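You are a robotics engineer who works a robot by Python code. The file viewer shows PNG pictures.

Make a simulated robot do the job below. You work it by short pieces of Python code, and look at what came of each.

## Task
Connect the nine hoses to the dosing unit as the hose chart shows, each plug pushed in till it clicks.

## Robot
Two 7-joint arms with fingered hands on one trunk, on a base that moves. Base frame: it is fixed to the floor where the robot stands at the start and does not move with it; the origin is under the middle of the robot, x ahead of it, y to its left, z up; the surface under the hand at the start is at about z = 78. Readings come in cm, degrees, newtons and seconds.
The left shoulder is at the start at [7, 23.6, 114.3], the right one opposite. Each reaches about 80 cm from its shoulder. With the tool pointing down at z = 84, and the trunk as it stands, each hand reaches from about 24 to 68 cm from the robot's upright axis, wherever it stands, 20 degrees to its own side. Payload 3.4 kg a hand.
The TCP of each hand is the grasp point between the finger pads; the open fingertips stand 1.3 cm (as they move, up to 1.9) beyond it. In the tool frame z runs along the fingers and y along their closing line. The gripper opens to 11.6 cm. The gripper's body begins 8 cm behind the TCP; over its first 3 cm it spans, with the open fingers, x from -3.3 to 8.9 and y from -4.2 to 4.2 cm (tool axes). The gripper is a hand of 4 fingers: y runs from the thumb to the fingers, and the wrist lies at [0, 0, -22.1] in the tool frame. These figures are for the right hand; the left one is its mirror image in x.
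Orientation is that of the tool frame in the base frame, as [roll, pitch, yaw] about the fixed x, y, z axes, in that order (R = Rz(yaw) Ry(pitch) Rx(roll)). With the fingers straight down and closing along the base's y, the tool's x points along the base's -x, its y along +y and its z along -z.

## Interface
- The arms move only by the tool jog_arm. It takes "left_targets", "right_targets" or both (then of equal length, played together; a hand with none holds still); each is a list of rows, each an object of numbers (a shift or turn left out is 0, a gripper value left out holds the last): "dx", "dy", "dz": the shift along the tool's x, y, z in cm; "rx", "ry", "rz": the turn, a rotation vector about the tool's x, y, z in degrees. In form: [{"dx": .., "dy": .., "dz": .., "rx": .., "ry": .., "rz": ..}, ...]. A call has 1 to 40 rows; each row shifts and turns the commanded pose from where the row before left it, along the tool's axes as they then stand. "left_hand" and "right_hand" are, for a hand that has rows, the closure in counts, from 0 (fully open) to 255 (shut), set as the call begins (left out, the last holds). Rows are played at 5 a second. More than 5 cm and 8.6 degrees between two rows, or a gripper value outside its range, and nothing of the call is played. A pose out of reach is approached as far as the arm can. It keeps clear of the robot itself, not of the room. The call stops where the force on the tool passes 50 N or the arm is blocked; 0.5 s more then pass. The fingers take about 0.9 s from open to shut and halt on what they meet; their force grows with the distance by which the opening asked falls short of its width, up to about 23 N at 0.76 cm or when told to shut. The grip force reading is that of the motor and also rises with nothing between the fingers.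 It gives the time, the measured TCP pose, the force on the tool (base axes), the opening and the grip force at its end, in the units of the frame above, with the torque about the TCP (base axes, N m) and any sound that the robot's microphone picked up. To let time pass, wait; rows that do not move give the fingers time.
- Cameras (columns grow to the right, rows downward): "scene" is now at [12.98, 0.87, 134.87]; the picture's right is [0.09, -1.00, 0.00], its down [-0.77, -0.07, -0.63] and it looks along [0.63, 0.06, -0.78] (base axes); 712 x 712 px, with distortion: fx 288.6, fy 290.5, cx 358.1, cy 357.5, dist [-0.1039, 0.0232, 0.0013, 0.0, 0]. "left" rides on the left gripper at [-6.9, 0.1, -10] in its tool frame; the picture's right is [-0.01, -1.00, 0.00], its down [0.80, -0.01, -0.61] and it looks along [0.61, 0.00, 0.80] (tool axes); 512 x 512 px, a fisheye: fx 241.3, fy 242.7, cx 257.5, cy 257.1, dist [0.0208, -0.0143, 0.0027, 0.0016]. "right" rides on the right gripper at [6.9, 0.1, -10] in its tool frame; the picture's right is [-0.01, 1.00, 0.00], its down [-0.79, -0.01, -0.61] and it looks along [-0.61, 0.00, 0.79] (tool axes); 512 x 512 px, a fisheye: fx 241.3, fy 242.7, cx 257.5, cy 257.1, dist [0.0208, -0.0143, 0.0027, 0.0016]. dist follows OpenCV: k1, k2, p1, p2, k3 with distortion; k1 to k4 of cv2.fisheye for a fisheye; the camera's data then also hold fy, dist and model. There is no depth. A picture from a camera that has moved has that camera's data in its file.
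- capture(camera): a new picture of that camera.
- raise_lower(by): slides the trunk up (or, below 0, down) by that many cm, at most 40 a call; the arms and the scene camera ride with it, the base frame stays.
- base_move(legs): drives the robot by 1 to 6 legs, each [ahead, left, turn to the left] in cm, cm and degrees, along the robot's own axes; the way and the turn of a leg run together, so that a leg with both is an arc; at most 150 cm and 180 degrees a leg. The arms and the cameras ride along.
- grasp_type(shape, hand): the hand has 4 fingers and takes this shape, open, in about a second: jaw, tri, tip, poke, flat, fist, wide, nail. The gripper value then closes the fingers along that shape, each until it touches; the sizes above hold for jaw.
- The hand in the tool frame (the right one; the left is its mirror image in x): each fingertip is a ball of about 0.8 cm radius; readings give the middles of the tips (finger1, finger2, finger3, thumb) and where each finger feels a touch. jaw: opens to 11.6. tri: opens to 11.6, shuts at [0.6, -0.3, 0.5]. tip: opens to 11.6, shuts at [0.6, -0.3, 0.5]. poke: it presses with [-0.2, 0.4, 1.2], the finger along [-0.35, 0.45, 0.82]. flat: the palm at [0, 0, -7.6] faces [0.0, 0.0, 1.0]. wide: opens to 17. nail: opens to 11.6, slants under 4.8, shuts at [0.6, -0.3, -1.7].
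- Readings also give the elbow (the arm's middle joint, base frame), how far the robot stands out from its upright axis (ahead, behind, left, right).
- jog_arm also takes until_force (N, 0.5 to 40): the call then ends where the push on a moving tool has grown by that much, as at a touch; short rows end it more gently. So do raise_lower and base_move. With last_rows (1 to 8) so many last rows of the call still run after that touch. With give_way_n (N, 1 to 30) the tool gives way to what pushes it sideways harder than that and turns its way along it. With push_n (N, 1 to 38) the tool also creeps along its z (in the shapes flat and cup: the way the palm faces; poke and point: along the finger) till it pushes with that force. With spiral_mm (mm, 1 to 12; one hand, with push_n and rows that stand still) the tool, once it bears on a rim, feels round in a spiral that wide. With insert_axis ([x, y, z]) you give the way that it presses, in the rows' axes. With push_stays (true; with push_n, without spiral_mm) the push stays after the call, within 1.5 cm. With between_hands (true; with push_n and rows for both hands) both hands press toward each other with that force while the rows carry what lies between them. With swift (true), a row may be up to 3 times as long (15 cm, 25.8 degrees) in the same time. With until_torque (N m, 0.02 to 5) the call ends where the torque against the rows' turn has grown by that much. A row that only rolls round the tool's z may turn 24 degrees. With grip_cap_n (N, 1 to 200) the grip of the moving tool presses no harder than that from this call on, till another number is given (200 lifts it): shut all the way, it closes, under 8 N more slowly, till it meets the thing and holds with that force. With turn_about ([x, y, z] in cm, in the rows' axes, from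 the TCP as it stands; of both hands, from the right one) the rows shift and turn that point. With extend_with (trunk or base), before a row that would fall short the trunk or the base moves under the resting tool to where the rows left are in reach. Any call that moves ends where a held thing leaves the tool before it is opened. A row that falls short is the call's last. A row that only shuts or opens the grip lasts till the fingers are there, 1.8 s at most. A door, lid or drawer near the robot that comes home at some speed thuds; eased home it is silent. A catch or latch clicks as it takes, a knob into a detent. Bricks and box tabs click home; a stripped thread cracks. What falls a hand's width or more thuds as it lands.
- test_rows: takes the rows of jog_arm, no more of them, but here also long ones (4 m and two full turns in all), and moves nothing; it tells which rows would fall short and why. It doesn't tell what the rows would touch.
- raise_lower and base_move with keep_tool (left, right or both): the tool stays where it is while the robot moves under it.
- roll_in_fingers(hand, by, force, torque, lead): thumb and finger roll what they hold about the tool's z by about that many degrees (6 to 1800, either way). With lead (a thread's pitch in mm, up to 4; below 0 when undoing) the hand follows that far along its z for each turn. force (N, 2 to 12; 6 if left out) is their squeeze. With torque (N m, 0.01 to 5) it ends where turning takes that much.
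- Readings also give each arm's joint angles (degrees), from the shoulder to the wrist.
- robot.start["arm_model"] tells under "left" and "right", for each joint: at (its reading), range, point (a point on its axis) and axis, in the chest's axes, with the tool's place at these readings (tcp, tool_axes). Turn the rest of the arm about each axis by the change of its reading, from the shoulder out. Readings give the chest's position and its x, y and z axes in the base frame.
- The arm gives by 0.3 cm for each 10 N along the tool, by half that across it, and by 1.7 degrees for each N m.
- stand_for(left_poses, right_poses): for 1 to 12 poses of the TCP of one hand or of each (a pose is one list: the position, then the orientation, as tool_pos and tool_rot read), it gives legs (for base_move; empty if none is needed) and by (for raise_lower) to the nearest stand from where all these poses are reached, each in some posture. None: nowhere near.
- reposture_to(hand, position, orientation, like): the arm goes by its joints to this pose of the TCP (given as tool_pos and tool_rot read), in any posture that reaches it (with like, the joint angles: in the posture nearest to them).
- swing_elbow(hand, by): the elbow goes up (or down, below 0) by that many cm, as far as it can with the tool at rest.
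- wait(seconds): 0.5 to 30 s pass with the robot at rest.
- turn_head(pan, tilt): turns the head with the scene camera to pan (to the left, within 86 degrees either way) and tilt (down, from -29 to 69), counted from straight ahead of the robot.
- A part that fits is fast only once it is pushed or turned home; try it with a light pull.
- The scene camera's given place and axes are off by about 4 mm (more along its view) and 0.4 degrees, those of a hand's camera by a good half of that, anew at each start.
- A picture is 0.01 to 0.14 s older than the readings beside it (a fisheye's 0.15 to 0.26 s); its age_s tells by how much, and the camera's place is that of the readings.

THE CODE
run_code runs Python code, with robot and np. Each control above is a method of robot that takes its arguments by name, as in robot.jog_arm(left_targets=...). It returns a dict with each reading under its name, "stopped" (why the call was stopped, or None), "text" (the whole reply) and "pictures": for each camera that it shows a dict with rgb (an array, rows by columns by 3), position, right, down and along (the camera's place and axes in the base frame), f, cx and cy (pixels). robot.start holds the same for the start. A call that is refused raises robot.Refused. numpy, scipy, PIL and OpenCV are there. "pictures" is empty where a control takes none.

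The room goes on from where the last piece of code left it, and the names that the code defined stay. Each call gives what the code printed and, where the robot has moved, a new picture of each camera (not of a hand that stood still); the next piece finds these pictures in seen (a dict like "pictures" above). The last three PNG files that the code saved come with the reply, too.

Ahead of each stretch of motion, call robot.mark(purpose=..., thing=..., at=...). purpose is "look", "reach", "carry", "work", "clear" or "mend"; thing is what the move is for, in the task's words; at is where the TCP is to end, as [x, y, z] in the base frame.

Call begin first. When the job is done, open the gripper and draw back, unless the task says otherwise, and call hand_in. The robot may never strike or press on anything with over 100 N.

Request:
begin()

```text
The code runs in /workdir/runs/start0.
time_s: 0.0
left_tool_pos: [34.67, 36.29, 118.14]
left_tool_rot: [-179.9, -0.1, 179.9]
left_wrist_force: [-0.5, 0.6, 0.6]
left_moment: [0.01, 0.02, 0.0]
left_width: 11.6
left_finger_force: 0.0
left_shape: jaw
left_fingertips: [[-1.85, 6.56, 0.61], [1.92, 6.63, 0.48], [1.84, -6.54, 0.54], [-1.96, -6.7, 0.48]]
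left_joint angles: [6.3, 120.8, 23.6, 104.6, -50.7, 107.4, -64.2]
left_elbow: [8.0, 46.43, 129.58]
right_tool_pos: [49.58, -6.38, 124.19]
right_tool_rot: [-179.9, -0.2, 179.9]
right_wrist_force: [0.3, 0.3, -0.3]
right_moment: [0.01, 0.0, -0.02]
right_width: 11.59
right_finger_force: 0.1
right_shape: jaw
right_fingertips: [[1.89, 6.63, 0.58], [-1.88, 6.64, 0.52], [-1.93, -6.63, 0.5], [1.9, -6.58, 0.46]]
right_joint angles: [131.3, 4.3, -100.1, 42.9, -55.9, 115.1, 132.6]
right_elbow: [28.18, -23.03, 131.81]
trunk travel left (down, up): [-65.0, 29.0]
robot x, y, heading: [-0.14, -0.12, -0.0]
stands out: [54.7, 26.3, 54.2, 29.8]
chest position: [0.34, 0.21, 114.4]
chest axes: [[1.0, 0.0, -0.0023], [0.0, 1.0, -0.0012], [0.0023, 0.0012, 1.0]]
head pan, tilt: [5.3, 50.8]
at 0 s; pictures: scene, right, left
```

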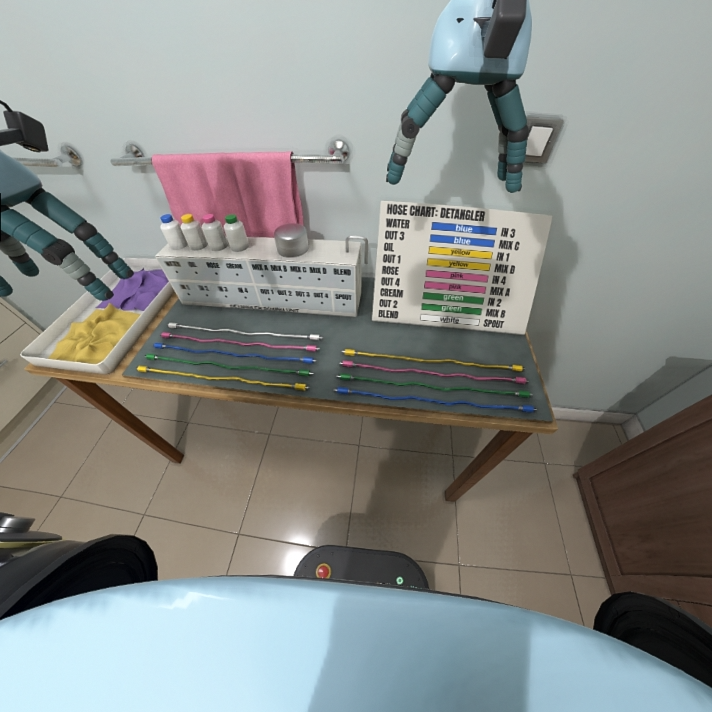

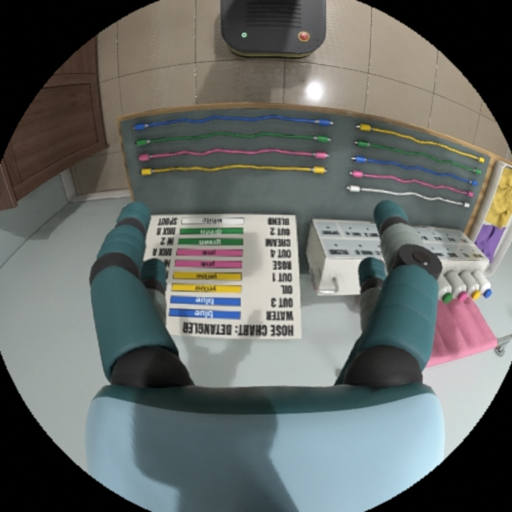

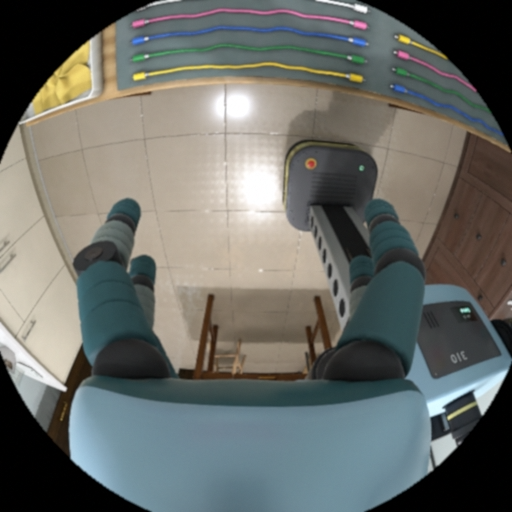

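```python
from PIL import Image
import cv2, os
print(robot.start.keys())
print(os.getcwd(), os.listdir('.'))
P=robot.start['pictures']
for k,v in P.items():
    print(k,{a:(b if a!='rgb' else b.shape) for a,b in v.items()})
def crop(img,box,s,name):
    x0,y0,x1,y1=box
    im=Image.fromarray(img[y0:y1,x0:x1]).resize(((x1-x0)*s,(y1-y0)*s),Image.LANCZOS); im.save(name)
crop(P['scene']['rgb'],(140,195,380,335),5,'a.png')
crop(P['scene']['rgb'],(360,190,560,340),5,'b.png')
crop(P['scene']['rgb'],(110,300,560,440),3,'c.png')
print(robot.start['arm_model'])
print([m for m in dir(robot) if not m.startswith('_')])
```

```text
dict_keys(['stopped', 'text', 'time_s', 'left_tool_pos', 'left_tool_rot', 'left_wrist_force', 'left_moment', 'left_width', 'left_finger_force', 'left_shape', 'left_fingertips', 'left_joint angles', 'left_elbow', 'right_tool_pos', 'right_tool_rot', 'right_wrist_force', 'right_moment', 'right_width', 'right_finger_force', 'right_shape', 'right_fingertips', 'right_joint angles', 'right_elbow', 'trunk travel left (down, up)', 'robot x, y, heading', 'stands out', 'chest position', 'chest axes', 'head pan, tilt', 'pictures', 'arm_model'])
/workdir/runs/start0 ['now.json', '.link', '.new', '.mark', '.shown', 'printed.txt', 'pics']
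scene {'position': array([ 12.98,   0.87, 134.87]), 'right': array([ 0.0917, -0.9958,  0.001 ]), 'down': array([-0.7728, -0.0718, -0.6306]), 'along': array([ 0.628 ,  0.057 , -0.7761]), 'f': 288.6, 'cx': 358.1, 'cy': 357.5, 'fy': 290.5, 'dist': array([-0.1039,  0.0232,  0.0013,  0.    ,  0.    ]), 'model': 'radial', 'age_s': 0.024, 'rgb': (712, 712, 3)}
right {'position': array([ 42.76,  -6.25, 134.25]), 'right': array([ 0.0072,  1.    , -0.0014]), 'down': array([ 0.7947, -0.0049,  0.6071]), 'along': array([ 0.607 , -0.0055, -0.7947]), 'f': 241.3, 'cx': 257.5, 'cy': 257.1, 'fy': 242.7, 'dist': array([ 0.0208, -0.0143,  0.0027,  0.0016]), 'model': 'fisheye', 'age_s': 0.241, 'rgb': (512, 512, 3)}
left {'position': array([ 41.66,  36.16, 128.03]), 'right': array([ 0.0087, -1.    ,  0.0022]), 'down': array([-0.794 , -0.0055,  0.6079]), 'along': array([-0.6078, -0.0069, -0.7941]), 'f': 241.3, 'cx': 257.5, 'cy': 257.1, 'fy': 242.7, 'dist': array([ 0.0208, -0.0143,  0.0027,  0.0016]), 'model': 'fisheye', 'age_s': 0.191, 'rgb': (512, 512, 3)}
{'left': {'at': [6.34, 120.83, 23.6, 104.62, -50.72, 107.4, -64.21], 'range': [[-66.0, 170.0], [-23.0, 147.0], [-147.0, 147.0], [2.0, 144.0], [-164.0, 164.0], [-115.0, 115.0], [-172.0, 172.0]], 'point': [[6.74, 16.78, 0.05], [6.74, 23.47, 0.05], [6.27, 30.51, 4.24], [7.66, 46.35, 15.28], [16.47, 44.54, 19.95], [34.18, 35.96, 26.17], [34.2, 35.97, 20.67]], 'axis': [[0.0, -1.0, -0.0012], [0.9936, -0.0001, 0.1127], [0.0577, -0.8581, -0.5102], [0.4865, 0.4705, -0.7362], [-0.8581, 0.4157, -0.3014], [0.4351, 0.9004, 0.0029], [-0.0035, -0.0015, 1.0]], 'slides': [False, False, False, False, False, False, False], 'tcp': [34.25, 36.0, 4.03], 'tool_axes': [[-1.0, 0.0, -0.0035], [0.0, 1.0, 0.0015], [0.0035, 0.0015, -1.0]]}, 'right': {'at': [131.27, 4.32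, -100.13, 42.88, -55.86, 115.11, 132.58], 'range': [[-66.0, 170.0], [-23.0, 147.0], [-147.0, 147.0], [2.0, 144.0], [-164.0, 164.0], [-115.0, 115.0], [-172.0, 172.0]], 'point': [[6.74, -17.06, 0.0], [6.74, -23.75, -0.01], [12.88, -24.38, 5.4], [27.69, -23.02, 17.79], [35.25, -19.29, 23.41], [48.98, -6.65, 32.23], [49.0, -6.64, 26.73]], 'axis': [[0.0, -1.0, -0.0012], [0.6613, 0.0009, -0.7501], [0.748, -0.0762, 0.6594], [-0.6411, 0.1744, 0.7474], [0.6651, 0.6121, 0.4277], [-0.6767, 0.7362, -0.0014], [0.0036, 0.0015, -1.0]], 'slides': [False, False, False, False, False, False, False], 'tcp': [49.06, -6.62, 10.09], 'tool_axes': [[-1.0, -0.0001, -0.0036], [-0.0001, 1.0, 0.0015], [0.0036, 0.0015, -1.0]]}}
['Refused', 'start']
at 0 s; pictures: a.png, b.png, c.png
```

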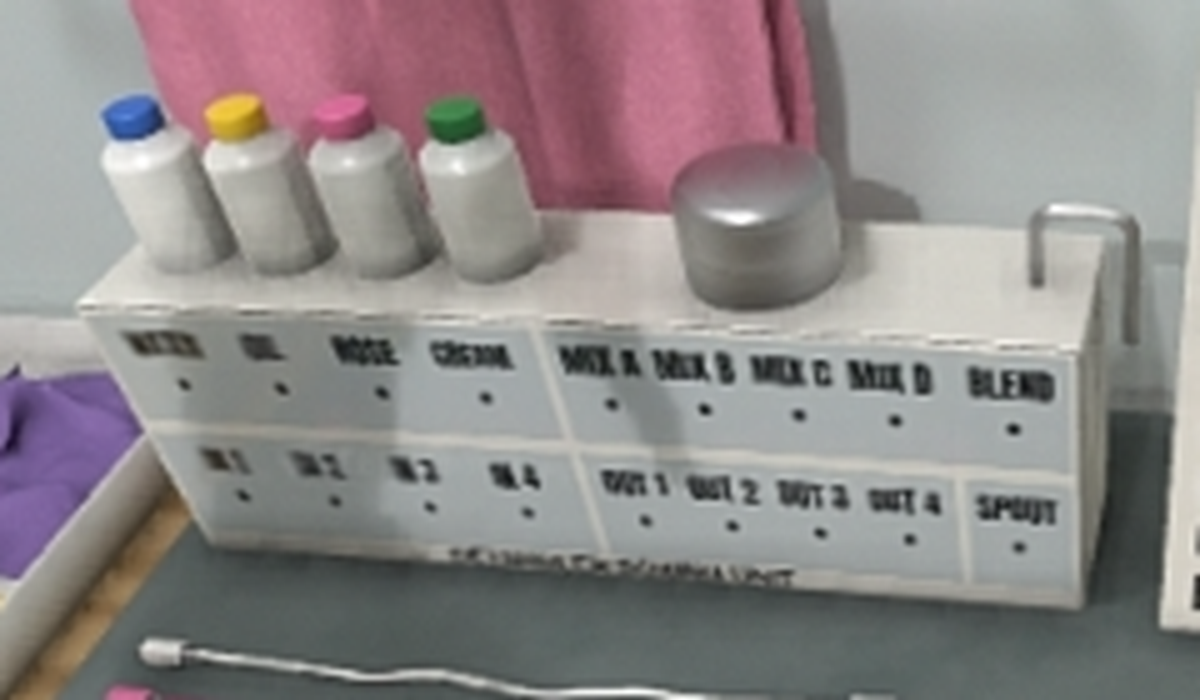

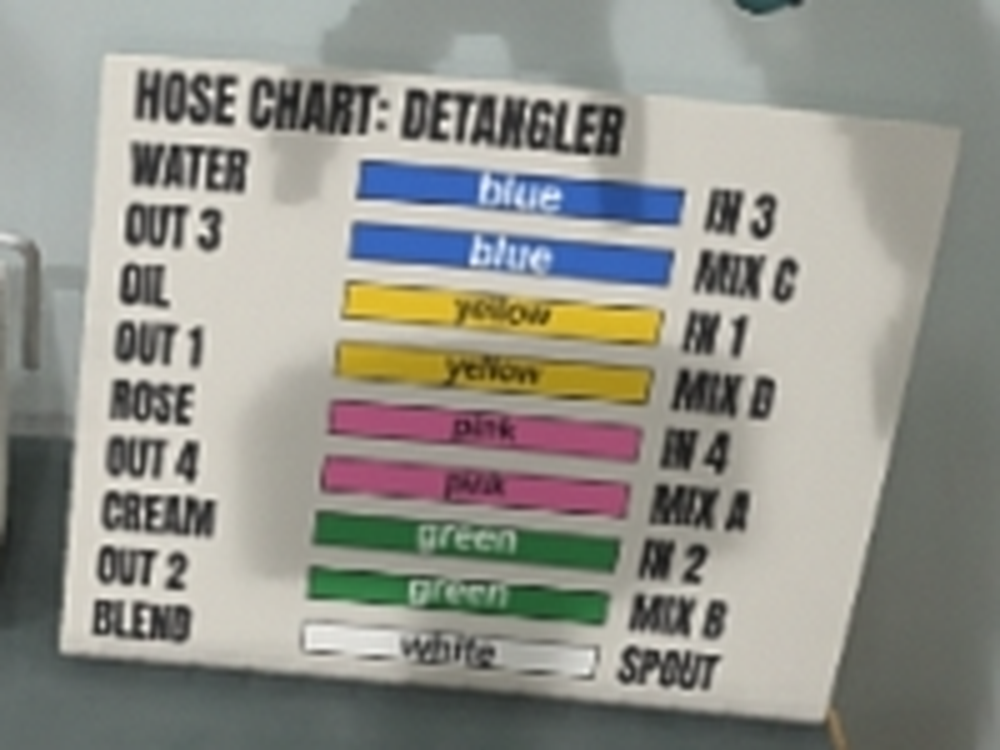

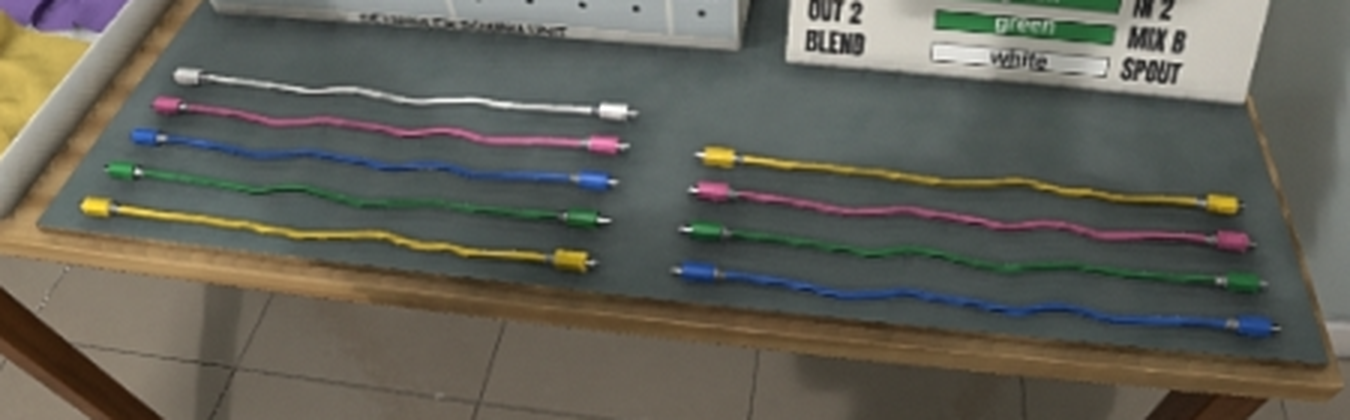

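```python
import json
from scipy.spatial.transform import Rotation as Rot
from scipy.optimize import least_squares
np.set_printoptions(precision=2,suppress=True,linewidth=160)
def Kof(c): return np.array([[c['f'],0,c['cx']],[0,c['fy'],c['cy']],[0,0,1.]])
def Rc(c):
    R=np.stack([c['right'],c['down'],c['along']],1).astype(float)
    u,s,vt=np.linalg.svd(R); return u@vt
def rays(c,uv):
    uv=np.array(uv,float).reshape(-1,1,2)
    if c['model']=='fisheye':
        x=(uv[:,0,0]-c['cx'])/c['f']; y=(uv[:,0,1]-c['cy'])/c['fy']
        td=np.hypot(x,y); k=c['dist']; t=td.copy()
        for _ in range(20):
            f=t*(1+k[0]*t**2+k[1]*t**4+k[2]*t**6+k[3]*t**8)-td
            d=1+3*k[0]*t**2+5*k[1]*t**4+7*k[2]*t**6+9*k[3]*t**8
            t-=f/d
        s=np.sin(t)/np.maximum(td,1e-9)
        v=np.stack([x*s,y*s,np.cos(t)],1)
    else:
        n=cv2.undistortPointsIter(uv,Kof(c),np.array(c['dist']),None,None,(3,100,1e-9)).reshape(-1,2)
        v=np.c_[n,np.ones(len(n))]; v/=np.linalg.norm(v,axis=1)[:,None]
    return v@Rc(c).T
def proj(c,p):
    p=np.array(p,float).reshape(-1,3)
    q=(p-c['position'])@Rc(c)
    if c['model']=='fisheye':
        r=np.hypot(q[:,0],q[:,1]); t=np.arctan2(r,q[:,2]); k=c['dist']
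        td=t*(1+k[0]*t**2+k[1]*t**4+k[2]*t**6+k[3]*t**8)
        s=td/np.maximum(r,1e-9)
        return np.stack([c['cx']+c['f']*q[:,0]*s,c['cy']+c['fy']*q[:,1]*s],1)
    x=q[:,0]/q[:,2]; y=q[:,1]/q[:,2]; r2=x*x+y*y; k1,k2,p1,p2,k3=c['dist']
    m=1+k1*r2+k2*r2**2+k3*r2**3
    xd=x*m+2*p1*x*y+p2*(r2+2*x*x); yd=y*m+p1*(r2+2*y*y)+2*p2*x*y
    return np.stack([c['cx']+c['f']*xd,c['cy']+c['fy']*yd],1)
def onplane(c,uv,z,n=(0,0,1)):
    d=rays(c,uv); n=np.array(n,float); t=(z-c['position']@n)/(d@n)
    return c['position']+d*t[:,None]
def tri(obs):
    A=np.zeros((3,3)); b=np.zeros(3)
    for c,uv in obs:
        d=rays(c,uv)[0]; M=np.eye(3)-np.outer(d,d); A+=M; b+=M@c['position']
    p=np.linalg.solve(A,b)
    return p,[float(np.linalg.norm(proj(c,p)[0]-np.array(uv)).round(2)) for c,uv in obs]
from PIL import ImageDraw
def cropg(img,box,s,name,step=10,pts=None):
    x0,y0,x1,y1=box
    im=Image.fromarray(img[y0:y1,x0:x1]).resize(((x1-x0)*s,(y1-y0)*s),Image.BICUBIC)
    d=ImageDraw.Draw(im)
    if step:
        for x in range((x0+step-1)//step*step,x1,step):
            X=(x-x0+.5)*s; d.line([X,0,X,8],fill=(255,0,0)); d.text((X+2,8),str(x),fill=(255,0,0))
        for y in range((y0+step-1)//step*step,y1,step):
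            Y=(y-y0+.5)*s; d.line([0,Y,8,Y],fill=(255,0,0)); d.text((10,Y-4),str(y),fill=(255,0,0))
    if pts is not None:
        for u,v in pts:
            X=(u-x0+.5)*s;Y=(v-y0+.5)*s; d.line([X-4,Y,X+4,Y],fill=(255,0,0)); d.line([X,Y-4,X,Y+4],fill=(255,0,0))
    im.save(name)
S0=P['scene'];R0=P['right'];L0=P['left']
cropg(R0['rgb'],(290,100,512,320),6,'a.png')
cropg(R0['rgb'],(110,90,350,230),5,'b.png')
cropg(L0['rgb'],(110,0,430,110),4,'c.png')
print(onplane(S0,[[172,325],[316,337],[143,369],[301,386],[348,352],[517,368],[342,391],[529,409]],78.8))
print(onplane(S0,[[183,304],[356,317],[123,376],[553,421],[372,321],[526,334]],78))
```

```text
[[ 65.42  59.69  78.8 ]
 [ 64.28  16.8   78.8 ]
 [ 49.57  59.54  78.8 ]
 [ 48.67  17.45  78.8 ]
 [ 59.9    7.71  78.8 ]
 [ 58.72 -35.04  78.8 ]
 [ 48.23   7.76  78.8 ]
 [ 47.1  -34.95  78.8 ]]
[[ 75.38  61.73  78.  ]
 [ 73.77   7.01  78.  ]
 [ 47.42  64.76  78.  ]
 [ 44.87 -40.39  78.  ]
 [ 72.55   2.34  78.  ]
 [ 71.92 -41.46  78.  ]]
at 0 s; pictures: a.png, b.png, c.png
```

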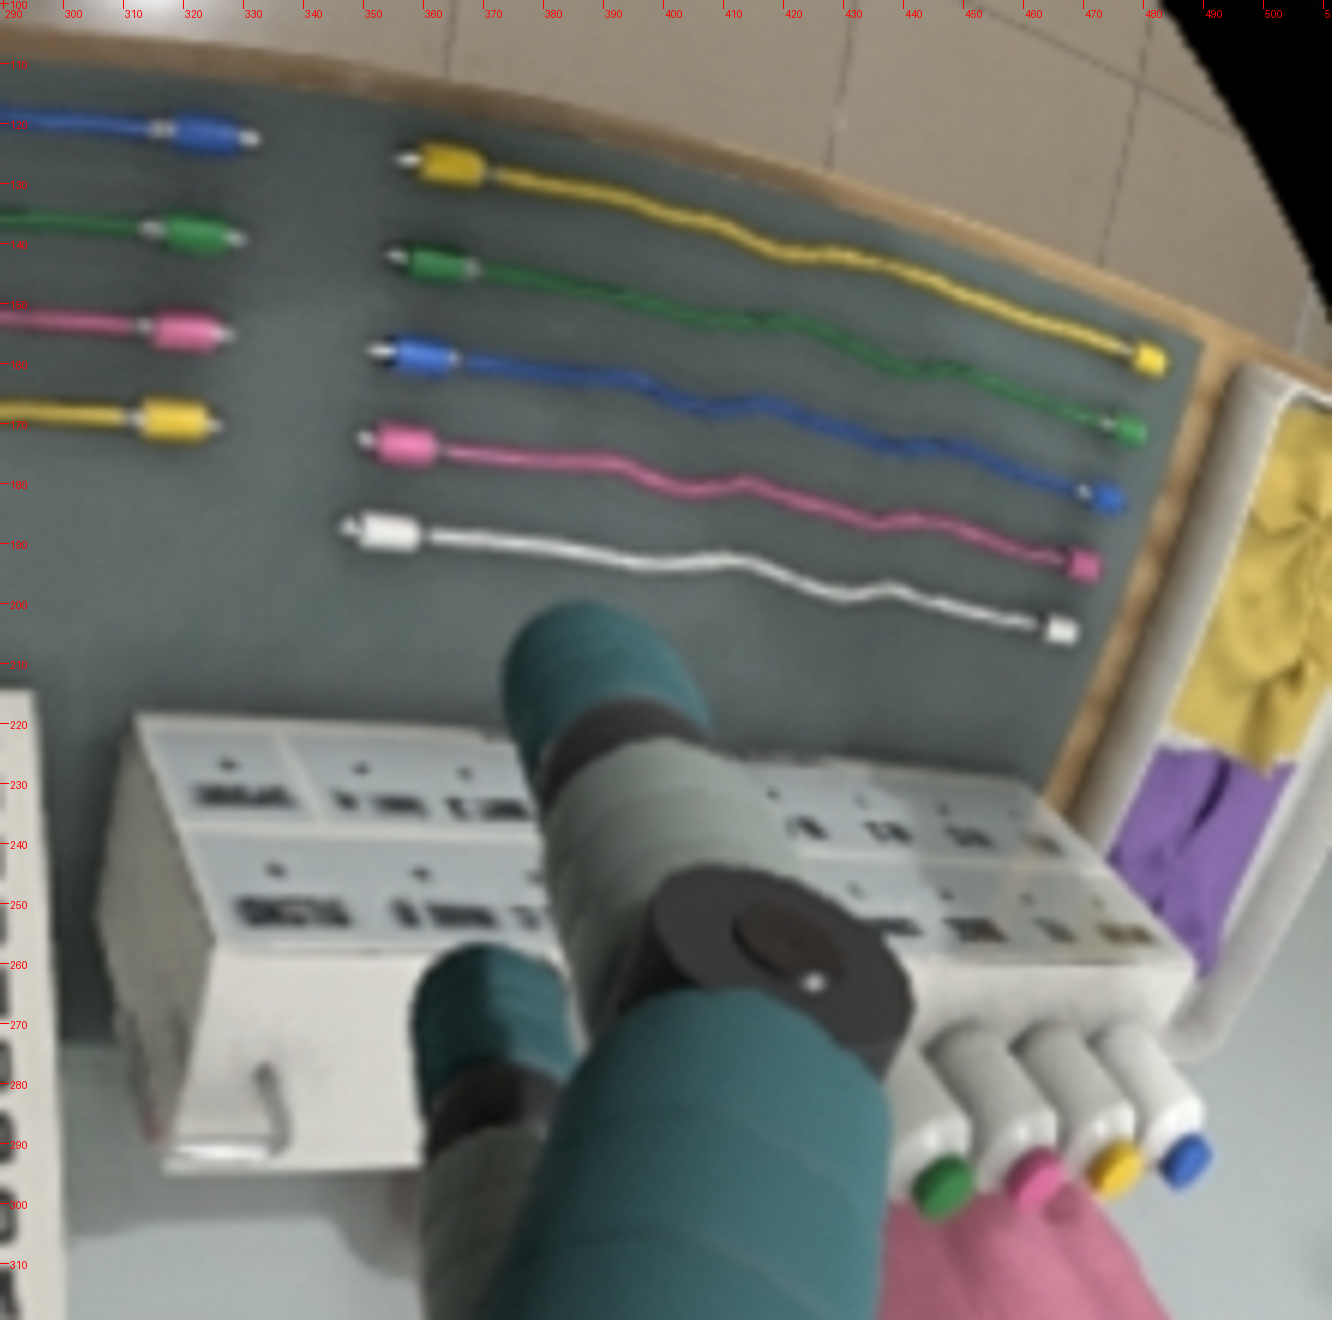

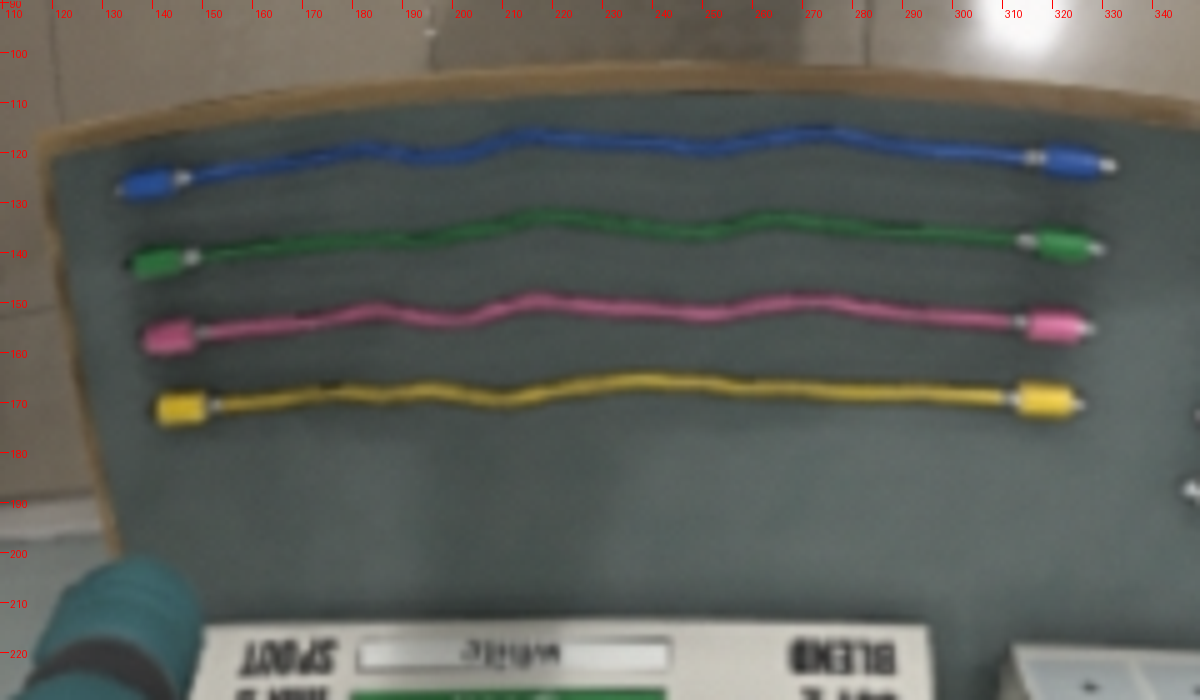

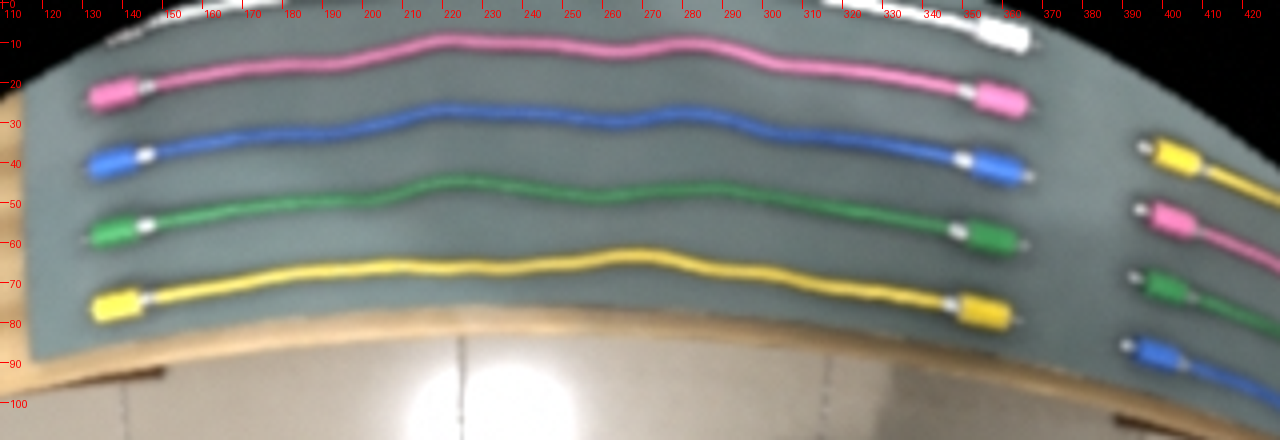

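```python
def darkc(img,uv,r=3):
    g=img.astype(float).mean(2); u,v=uv
    for _ in range(3):
        ui,vi=int(round(u)),int(round(v))
        w=g[vi-r:vi+r+1,ui-r:ui+r+1]; bg=np.median(w); a=np.clip(bg-w-0.25*(bg-w.min()),0,None)
        yy,xx=np.mgrid[vi-r:vi+r+1,ui-r:ui+r+1]
        u,v=(a*xx).sum()/a.sum(),(a*yy).sum()/a.sum()
    return np.array([u,v])
names=['WATER','OIL','ROSE','CREAM','MIX A','MIX B','MIX C','MIX D','BLEND','IN 1','IN 2','IN 3','IN 4','OUT 1','OUT 2','OUT 3','OUT 4','SPOUT']
sp=[(184,385),(281,389),(383,393),(486,398),(612,404),(705,409),(799,415),(895,421),(1014,429),(243,496),(335,501),(431,507),(528,513),(645,521),(733,526),(821,533),(910,539),(1019,547)]
SP={n:darkc(S0['rgb'],(140+a/5-.5,195+b/5-.5),2) for n,(a,b) in zip(names,sp)}
rp={'SPOUT':(229,764),'OUT 4':(361,768),'OUT 3':(465,773),'BLEND':(276,870),'MIX D':(420,874),'IN 4':(773,794),'IN 3':(861,800),'IN 2':(943,809),'CREAM':(854,890),'ROSE':(947,895),'OIL':(1028,899),'WATER':(1098,903)}
RP={n:darkc(R0['rgb'],(290+a/6-.5,100+b/6-.5),2) for n,(a,b) in rp.items()}
for n in RP: print(n,*tri([(S0,SP[n]),(R0,RP[n])]))
# plugs
def s3(a,b): return (110+a/3-.5,300+b/3-.5)
def r6(a,b): return (290+a/6-.5,100+b/6-.5)
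def r5(a,b): return (110+a/5-.5,90+b/5-.5)
def l4(a,b): return (110+a/4-.5,0+b/4-.5)
obs={'yLl':[(S0,s3(95,206)),(R0,r6(1149,358)),(L0,l4(117,305))],
'yLr':[(S0,s3(570,260)),(R0,r6(452,165)),(L0,l4(985,312))],
'gLl':[(S0,s3(120,170)),(R0,r6(1130,429)),(L0,l4(114,232))],
'gLr':[(S0,s3(582,218)),(R0,r6(437,264)),(L0,l4(992,238))],
'bLl':[(S0,s3(145,136)),(R0,r6(1108,496)),(L0,l4(113,163))],
'bLr':[(S0,s3(594,180)),(R0,r6(421,355)),(L0,l4(998,168))],
'pLl':[(S0,s3(167,105)),(R0,r6(1085,566)),(L0,l4(114,95))],
'pLr':[(S0,s3(604,145)),(R0,r6(406,444)),(L0,l4(1001,100))],
'wLl':[(S0,s3(187,76)),(R0,r6(1062,630))],
'wLr':[(S0,s3(614,111)),(R0,r6(390,532)),(L0,l4(1004,36))],
'yRl':[(S0,s3(718,156)),(R0,r5(1046,401)),(L0,l4(1177,157))],
'pRl':[(S0,s3(712,191)),(R0,r5(1054,326)),(L0,l4(1174,218))],
'gRl':[(S0,s3(706,230)),(R0,r5(1063,245)),(L0,l4(1166,286))],
'bRl':[(S0,s3(697,271)),(R0,r5(1072,162)),(L0,l4(1158,354))],
'yRr':[(S0,s3(1222,204)),(R0,r5(181,408))],
'pRr':[(S0,s3(1233,241)),(R0,r5(169,338))],
'gRr':[(S0,s3(1243,283)),(R0,r5(159,262))],
'bRr':[(S0,s3(1255,326)),(R0,r5(149,184))]}
for n,o in obs.items(): print(n,*tri(o))
def a5(a,b): return (140+a/5-.5,195+b/5-.5)
for n,o in {'top front right':[(S0,a5(1082,352)),(R0,r6(215,942))],'bot front right':[(S0,a5(1084,608)),(R0,r6(135,714))],'top back right':[(S0,a5(1106,238)),(R0,r6(163,1172))],'top front left':[(S0,a5(78,308)),(R0,r6(1197,965))]}.items(): print(n,*tri(o))
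```

```text
SPOUT [71.51 10.31 84.61] [0.78, 0.84]
OUT 4 [71.56 16.17 84.67] [0.64, 0.68]
OUT 3 [71.61 21.03 84.7 ] [0.54, 0.55]
BLEND [71.48 10.29 92.18] [0.81, 0.9]
MIX D [71.56 16.16 92.27] [0.6, 0.65]
IN 4 [71.87 37.61 84.94] [0.63, 0.58]
IN 3 [72.03 43.5  84.9 ] [0.58, 0.51]
IN 2 [72.23 49.41 84.94] [0.73, 0.62]
CREAM [72.21 37.86 92.19] [0.57, 0.52]
ROSE [72.04 43.52 92.48] [0.8, 0.69]
OIL [72.26 49.42 92.4 ] [0.76, 0.63]
WATER [72.55 55.38 92.32] [0.69, 0.55]
yLl [48.39 58.41 80.82] [1.24, 0.3, 0.97]
yLr [47.53 17.57 80.35] [1.15, 0.72, 0.59]
gLl [52.2  58.3  80.89] [1.4, 0.42, 1.01]
gLr [51.45 17.47 80.36] [1.08, 0.72, 0.7]
bLl [55.93 58.11 80.94] [1.8, 0.4, 1.57]
bLr [55.21 17.32 80.39] [1.23, 0.75, 0.79]
pLl [59.78 58.11 80.84] [1.65, 0.53, 1.6]
pLr [58.96 17.26 80.37] [1.28, 0.81, 0.81]
wLl [63.25 57.35 81.38] [0.79, 0.63]
wLr [62.71 17.15 80.47] [1.42, 0.89, 1.19]
yRl [58.7   7.58 80.31] [1.03, 0.7, 0.59]
pRl [55.11  7.62 80.32] [0.89, 0.71, 0.32]
gRl [51.31  7.7  80.24] [1.19, 0.85, 0.51]
bRl [47.5   7.85 80.32] [0.96, 0.64, 0.42]
yRr [ 57.71 -33.86  80.2 ] [1.06, 0.95]
pRr [ 54.14 -33.89  80.08] [1.17, 1.04]
gRr [ 50.38 -33.83  79.85] [1.14, 0.99]
bRr [ 46.54 -33.66  80.02] [1.23, 1.05]
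top front right [71.04  6.81 97.03] [0.65, 0.74]
bot front right [71.2   6.95 80.93] [1.18, 1.27]
top back right [82.07  6.7  96.78] [0.91, 1.0]
top front left [72.59 59.37 97.01] [0.96, 0.71]
at 0 s; pictures: none, as the robot has not moved
```

```python
robot.mark(purpose="reach",thing="white hose plugs",at=[62.7,17.2,80.4])
r=robot.grasp_type(shape='tip',hand='right')
print(r['text'])
```

```text
time_s: 0.9
left_tool_pos: [34.71, 36.3, 118.17]
left_tool_rot: [-179.9, -0.1, 179.9]
left_wrist_force: [-0.1, 0.2, -0.1]
left_moment: [-0.01, -0.05, 0.01]
left_width: 11.6
left_finger_force: 0.0
left_shape: jaw
left_fingertips: [[-1.85, 6.56, 0.61], [1.92, 6.63, 0.48], [1.84, -6.54, 0.54], [-1.96, -6.7, 0.48]]
left_joint angles: [6.2, 120.9, 23.7, 104.4, -50.6, 107.4, -64.3]
left_elbow: [8.07, 46.43, 129.57]
right_tool_pos: [49.54, -6.37, 124.16]
right_tool_rot: [-179.9, -0.2, 179.9]
right_wrist_force: [0.4, -0.5, -0.7]
right_moment: [0.0, 0.01, 0.02]
right_width: 11.59
right_finger_force: 0.1
right_shape: tip
right_fingertips: [[1.89, 6.63, 0.58], [-1.88, 6.64, 0.52], [-1.93, -6.63, 0.5], [1.9, -6.58, 0.46]]
right_joint angles: [131.3, 4.3, -100.1, 43.0, -55.8, 115.1, 132.7]
right_elbow: [28.18, -23.03, 131.81]
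trunk travel left (down, up): [-65.0, 29.0]
robot x, y, heading: [-0.14, -0.12, -0.0]
stands out: [54.7, 26.3, 54.1, 29.8]
chest position: [0.34, 0.21, 114.4]
chest axes: [[1.0, 0.0, -0.0023], [0.0, 1.0, -0.0012], [0.0023, 0.0012, 1.0]]
head pan, tilt: [5.3, 50.8]
at 1 s; pictures: scene
```

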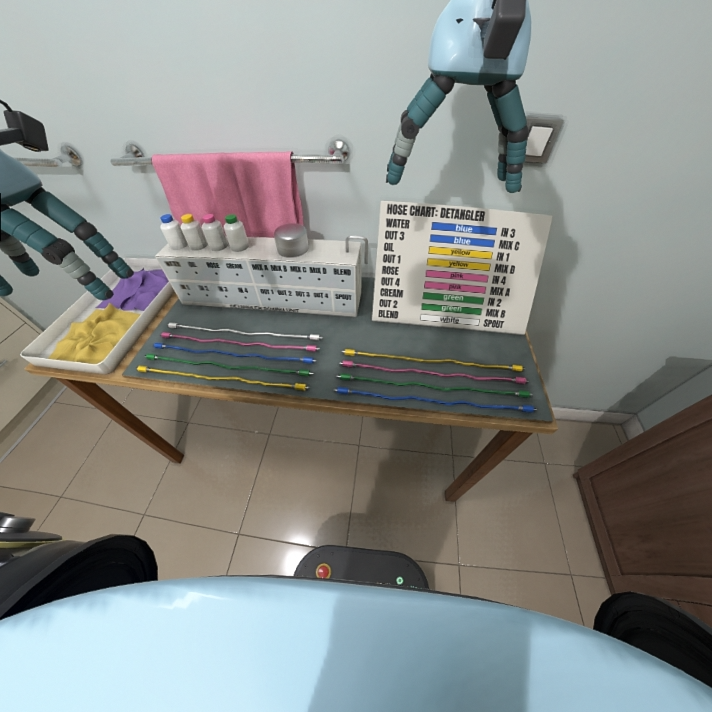

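```python
AM=robot.start['arm_model']
ST=r
def RPY(rpy): return Rot.from_euler('xyz',rpy,degrees=True).as_matrix()
def toRPY(R): return [float(a) for a in Rot.from_matrix(R).as_euler('xyz',degrees=True)]
print(np.array(AM['right']['tool_axes']))
def fk(h,q):
    m=AM[h]; R=np.eye(3); t=np.zeros(3); pts=[]
    for i in range(7):
        a=np.array(m['axis'][i]); a=a/np.linalg.norm(a); p=np.array(m['point'][i])
        pts.append(R@p+t)
        Ri=Rot.from_rotvec(a*np.radians(q[i]-m['at'][i])).as_matrix()
        t=R@(p-Ri@p)+t; R=R@Ri
    T=np.array(m['tool_axes']).T
    return R@np.array(m['tcp'])+t, R@T, np.array(pts)
def ik(h,p,R,q0,w=0.002):
    lo,hi=np.array(AM[h]['range']).T
    def f(q):
        pp,RR,_=fk(h,q)
        return np.r_[pp-p,Rot.from_matrix(RR@R.T).as_rotvec()*30,(q-q0)*w]
    s=least_squares(f,np.clip(q0,lo+1.01,hi-1.01),bounds=(lo+1,hi-1))
    return s.x,np.linalg.norm(s.fun[:6])
def ori(h,yaw,tilt):
    # plug points along heading yaw (deg); hand leans back over the hose by tilt; camera behind
    a=np.radians(yaw); t=np.radians(tilt)
    f=np.array([np.cos(a),np.sin(a),0]); u=np.array([0,0,1.])
    z=f*np.sin(t)-u*np.cos(t); back=-f*np.cos(t)-u*np.sin(t)
    x=back if h=='right' else -back
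    return np.stack([x,np.cross(z,x),z],1)
def iks(h,p,R,ch,n=25):
    rng=np.random.default_rng(0); lo,hi=np.array(AM[h]['range']).T; out=[]
    mid=np.array([30,30,0,80,0,0,0.])
    for k in range(n):
        q0=rng.uniform(lo,hi)
        q,e=ik(h,np.array(p)-ch,R,q0,0.0005)
        if e<0.1: out.append(q)
    return out
for h,p,yaw in [('right',[62.7,17.2,80.4],-90),('right',[69.5,10.3,84.6],0),('left',[63.5,58,80.4],90),('left',[69.5,10.3,92.2],0)]:
    print(h,p)
    for q in iks(h,p,ori(h,yaw,25),np.array([16,25,114.4]),12): print('  ',q.round(0),fk(h,q)[2][3].round(0))
print(onplane(S0,[[0,450],[60,395],[180,460],[450,500],[580,475],[600,420]],0))
```

```text
[[-1. -0. -0.]
 [-0.  1.  0.]
 [ 0.  0. -1.]]
right [62.7, 17.2, 80.4]
   [ 109.  -12. -146.   75.  123.  -66.   65.] [ 32. -16.   6.]
   [  73.    9.  -93.   75. -114.  103. -112.] [ 33. -25.  -8.]
   [  88.    5. -113.   75.  -94.   90. -109.] [ 34. -24.  -2.]
   [  59.    7.  -74.   75.   45. -114.   60.] [ 31. -24. -13.]
   [  59.    7.  -74.   75.   45. -114.   60.] [ 31. -24. -13.]
right [69.5, 10.3, 84.6]
   [ 107.   34. -129.  105. -111.   52.  171.] [ 30. -37.   5.]
   [  28.   18.  -30.  105. -163.   98.  123.] [ 21. -31. -22.]
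   [ 33.  25. -38. 105.  25. -96. -49.] [ 23. -34. -20.]
left [63.5, 58, 80.4]
   [ 111.   35. -146.   96.   89.  -66.   56.] [29. 38.  6.]
   [  24.  -22.   20.   96.  -53. -100.  -28.] [ 20.  14. -22.]
   [  63.   51.  -80.   96. -125.   99. -135.] [24. 43. -8.]
   [  96.   46. -123.   96. -105.   81. -127.] [28. 41.  1.]
   [  33.   36.  -37.   96.   25. -114.   26.] [ 21.  38. -18.]
   [  52.   48.  -65.   96.   47. -104.   40.] [ 23.  42. -11.]
left [69.5, 10.3, 92.2]
   [ 109.  -22. -123.   57.  -77.   61.  167.] [30. 11.  7.]
   [  64.  -22.  -57.   57. -158.   96.  149.] [29. 11. -9.]
   [ 71. -19. -67.  57.  35. -92. -25.] [31. 12. -7.]
[[  43.1   192.91    0.  ]
 [  77.48  185.46    0.  ]
 [  50.63   91.26    0.  ]
 [  45.77  -36.98    0.  ]
 [  60.29 -101.86    0.  ]
 [  91.   -124.99    0.  ]]
at 1 s; pictures: none, as the robot has not moved
```

```python
def pose(h,st=None):
    st=st or ST
    return np.array(st[h+'_tool_pos'],float),RPY(st[h+'_tool_rot'])
def rows_between(p0,R0_,p1,R1_,n=None,step=4.0,astep=7.5):
    rv=Rot.from_matrix(R0_.T@R1_).as_rotvec()
    if n is None: n=int(max(1,np.ceil(np.linalg.norm(p1-p0)/step),np.ceil(np.degrees(np.linalg.norm(rv))/astep)))
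    return [(p0+(p1-p0)*k/n,R0_@Rot.from_rotvec(rv*k/n).as_matrix()) for k in range(1,n+1)]
def to_rows(p,R,path):
    rows=[]
    for p1,R1 in path:
        d=R.T@(p1-p); rv=np.degrees(Rot.from_matrix(R.T@R1).as_rotvec())
        rows.append(dict(dx=float(d[0]),dy=float(d[1]),dz=float(d[2]),rx=float(rv[0]),ry=float(rv[1]),rz=float(rv[2])))
        p,R=p1,R1
    return rows
p,R=pose('right')
tgt=np.array([44,-9,114.])
robot.mark(purpose="reach",thing="white hose plug",at=tgt.tolist())
ST=robot.jog_arm(right_targets=to_rows(p,R,rows_between(p,R,tgt,R,n=5)),right_hand=192)
print(ST['text'])
```

```text
time_s: 3.2
left_tool_pos: [34.71, 36.29, 118.17]
left_tool_rot: [-179.9, -0.1, 179.9]
left_wrist_force: [0.2, 0.4, -0.9]
left_moment: [0.0, 0.0, -0.01]
left_width: 11.6
left_finger_force: 0.2
left_shape: jaw
left_fingertips: [[-1.85, 6.56, 0.61], [1.92, 6.63, 0.48], [1.84, -6.54, 0.54], [-1.96, -6.7, 0.48]]
left_joint angles: [6.2, 120.9, 23.6, 104.4, -50.7, 107.4, -64.3]
left_elbow: [8.07, 46.43, 129.57]
right_tool_pos: [43.94, -9.14, 114.18]
right_tool_rot: [-179.9, -0.2, 179.9]
right_wrist_force: [0.0, 0.3, 0.3]
right_moment: [0.03, -0.01, -0.02]
right_width: 2.79
right_finger_force: 0.1
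right_shape: tip
right_fingertips: [[1.91, 2.32, 0.53], [-1.86, 2.32, 0.54], [-1.91, -2.37, 0.47], [1.92, -2.29, 0.52]]
right_joint angles: [132.5, 27.2, -104.9, 89.0, -53.0, 96.9, 148.9]
right_elbow: [26.5, -33.43, 130.95]
right joints allow a turn about the tool's z of: [40.0, -330.0]
trunk travel left (down, up): [-65.0, 29.0]
robot x, y, heading: [-0.14, -0.12, -0.0]
stands out: [48.9, 26.3, 54.1, 40.6]
chest position: [0.32, 0.18, 114.41]
chest axes: [[1.0, 0.0, -0.0021], [0.0, 1.0, -0.0009], [0.0021, 0.0009, 1.0]]
head pan, tilt: [5.3, 50.8]
at 3 s; pictures: scene, right
```

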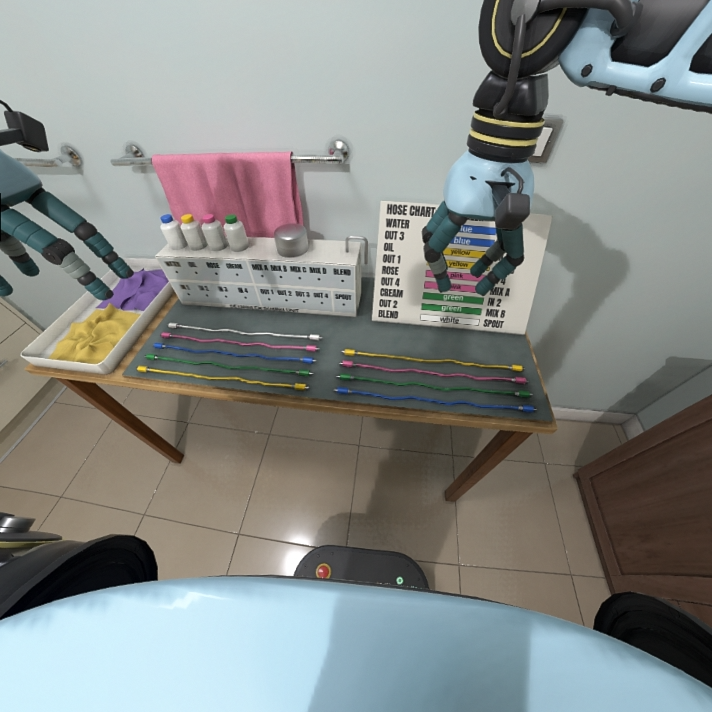

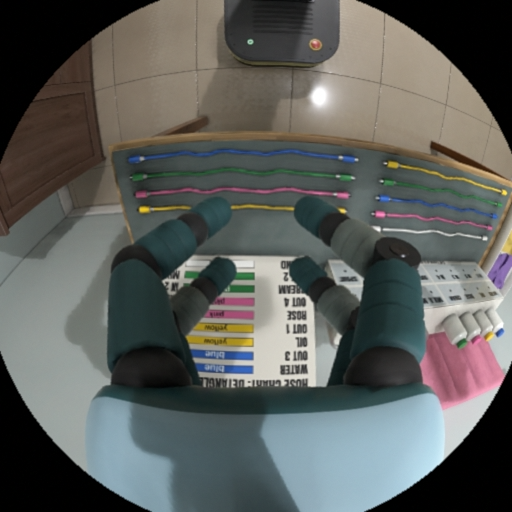

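```python
S1=seen['scene'];R1=seen['right']
p,R=pose('right')
pts=[p+R@np.array(t) for t in ST['right_fingertips']]
cropg(S1['rgb'],(400,0,620,310),4,'a.png',20,proj(S1,pts))
cropg(R1['rgb'],(300,130,512,360),6,'b.png',10)
cropg(R1['rgb'],(110,130,370,300),5,'c.png',10,proj(R1,pts))
for n,o in {'blue cap':[(S0,a5(134,110)),(R0,r6(1187,1160))],'green cap':[(S0,a5(456,113)),(R0,r6(945,1190))],'pink cap':[(S0,a5(343,112)),(R0,r6(1040,1180))],'spout foot':[(S0,a5(1038,285)),(R0,r6(262,1072))],'spout bend':[(S0,a5(1040,213)),(R0,r6(280,1145))]}.items(): print(n,*tri(o))
print(onplane(S0,[a5(505,282),a5(385,278),a5(190,275),a5(750,310),a5(750,260)],97))
```

```text
blue cap [ 77.23  54.4  105.12] [0.08, 0.06]
green cap [ 77.12  37.25 104.95] [0.41, 0.36]
pink cap [ 77.07  43.06 105.08] [0.57, 0.47]
spout foot [76.93  9.6  96.92] [0.81, 0.9]
spout bend [ 76.77   9.34 100.8 ] [0.6, 0.68]
[[75.2  36.36 97.  ]
 [75.38 43.   97.  ]
 [75.47 54.23 97.  ]
 [73.28 23.06 97.  ]
 [77.87 24.25 97.  ]]
at 3 s; pictures: a.png, b.png, c.png
```

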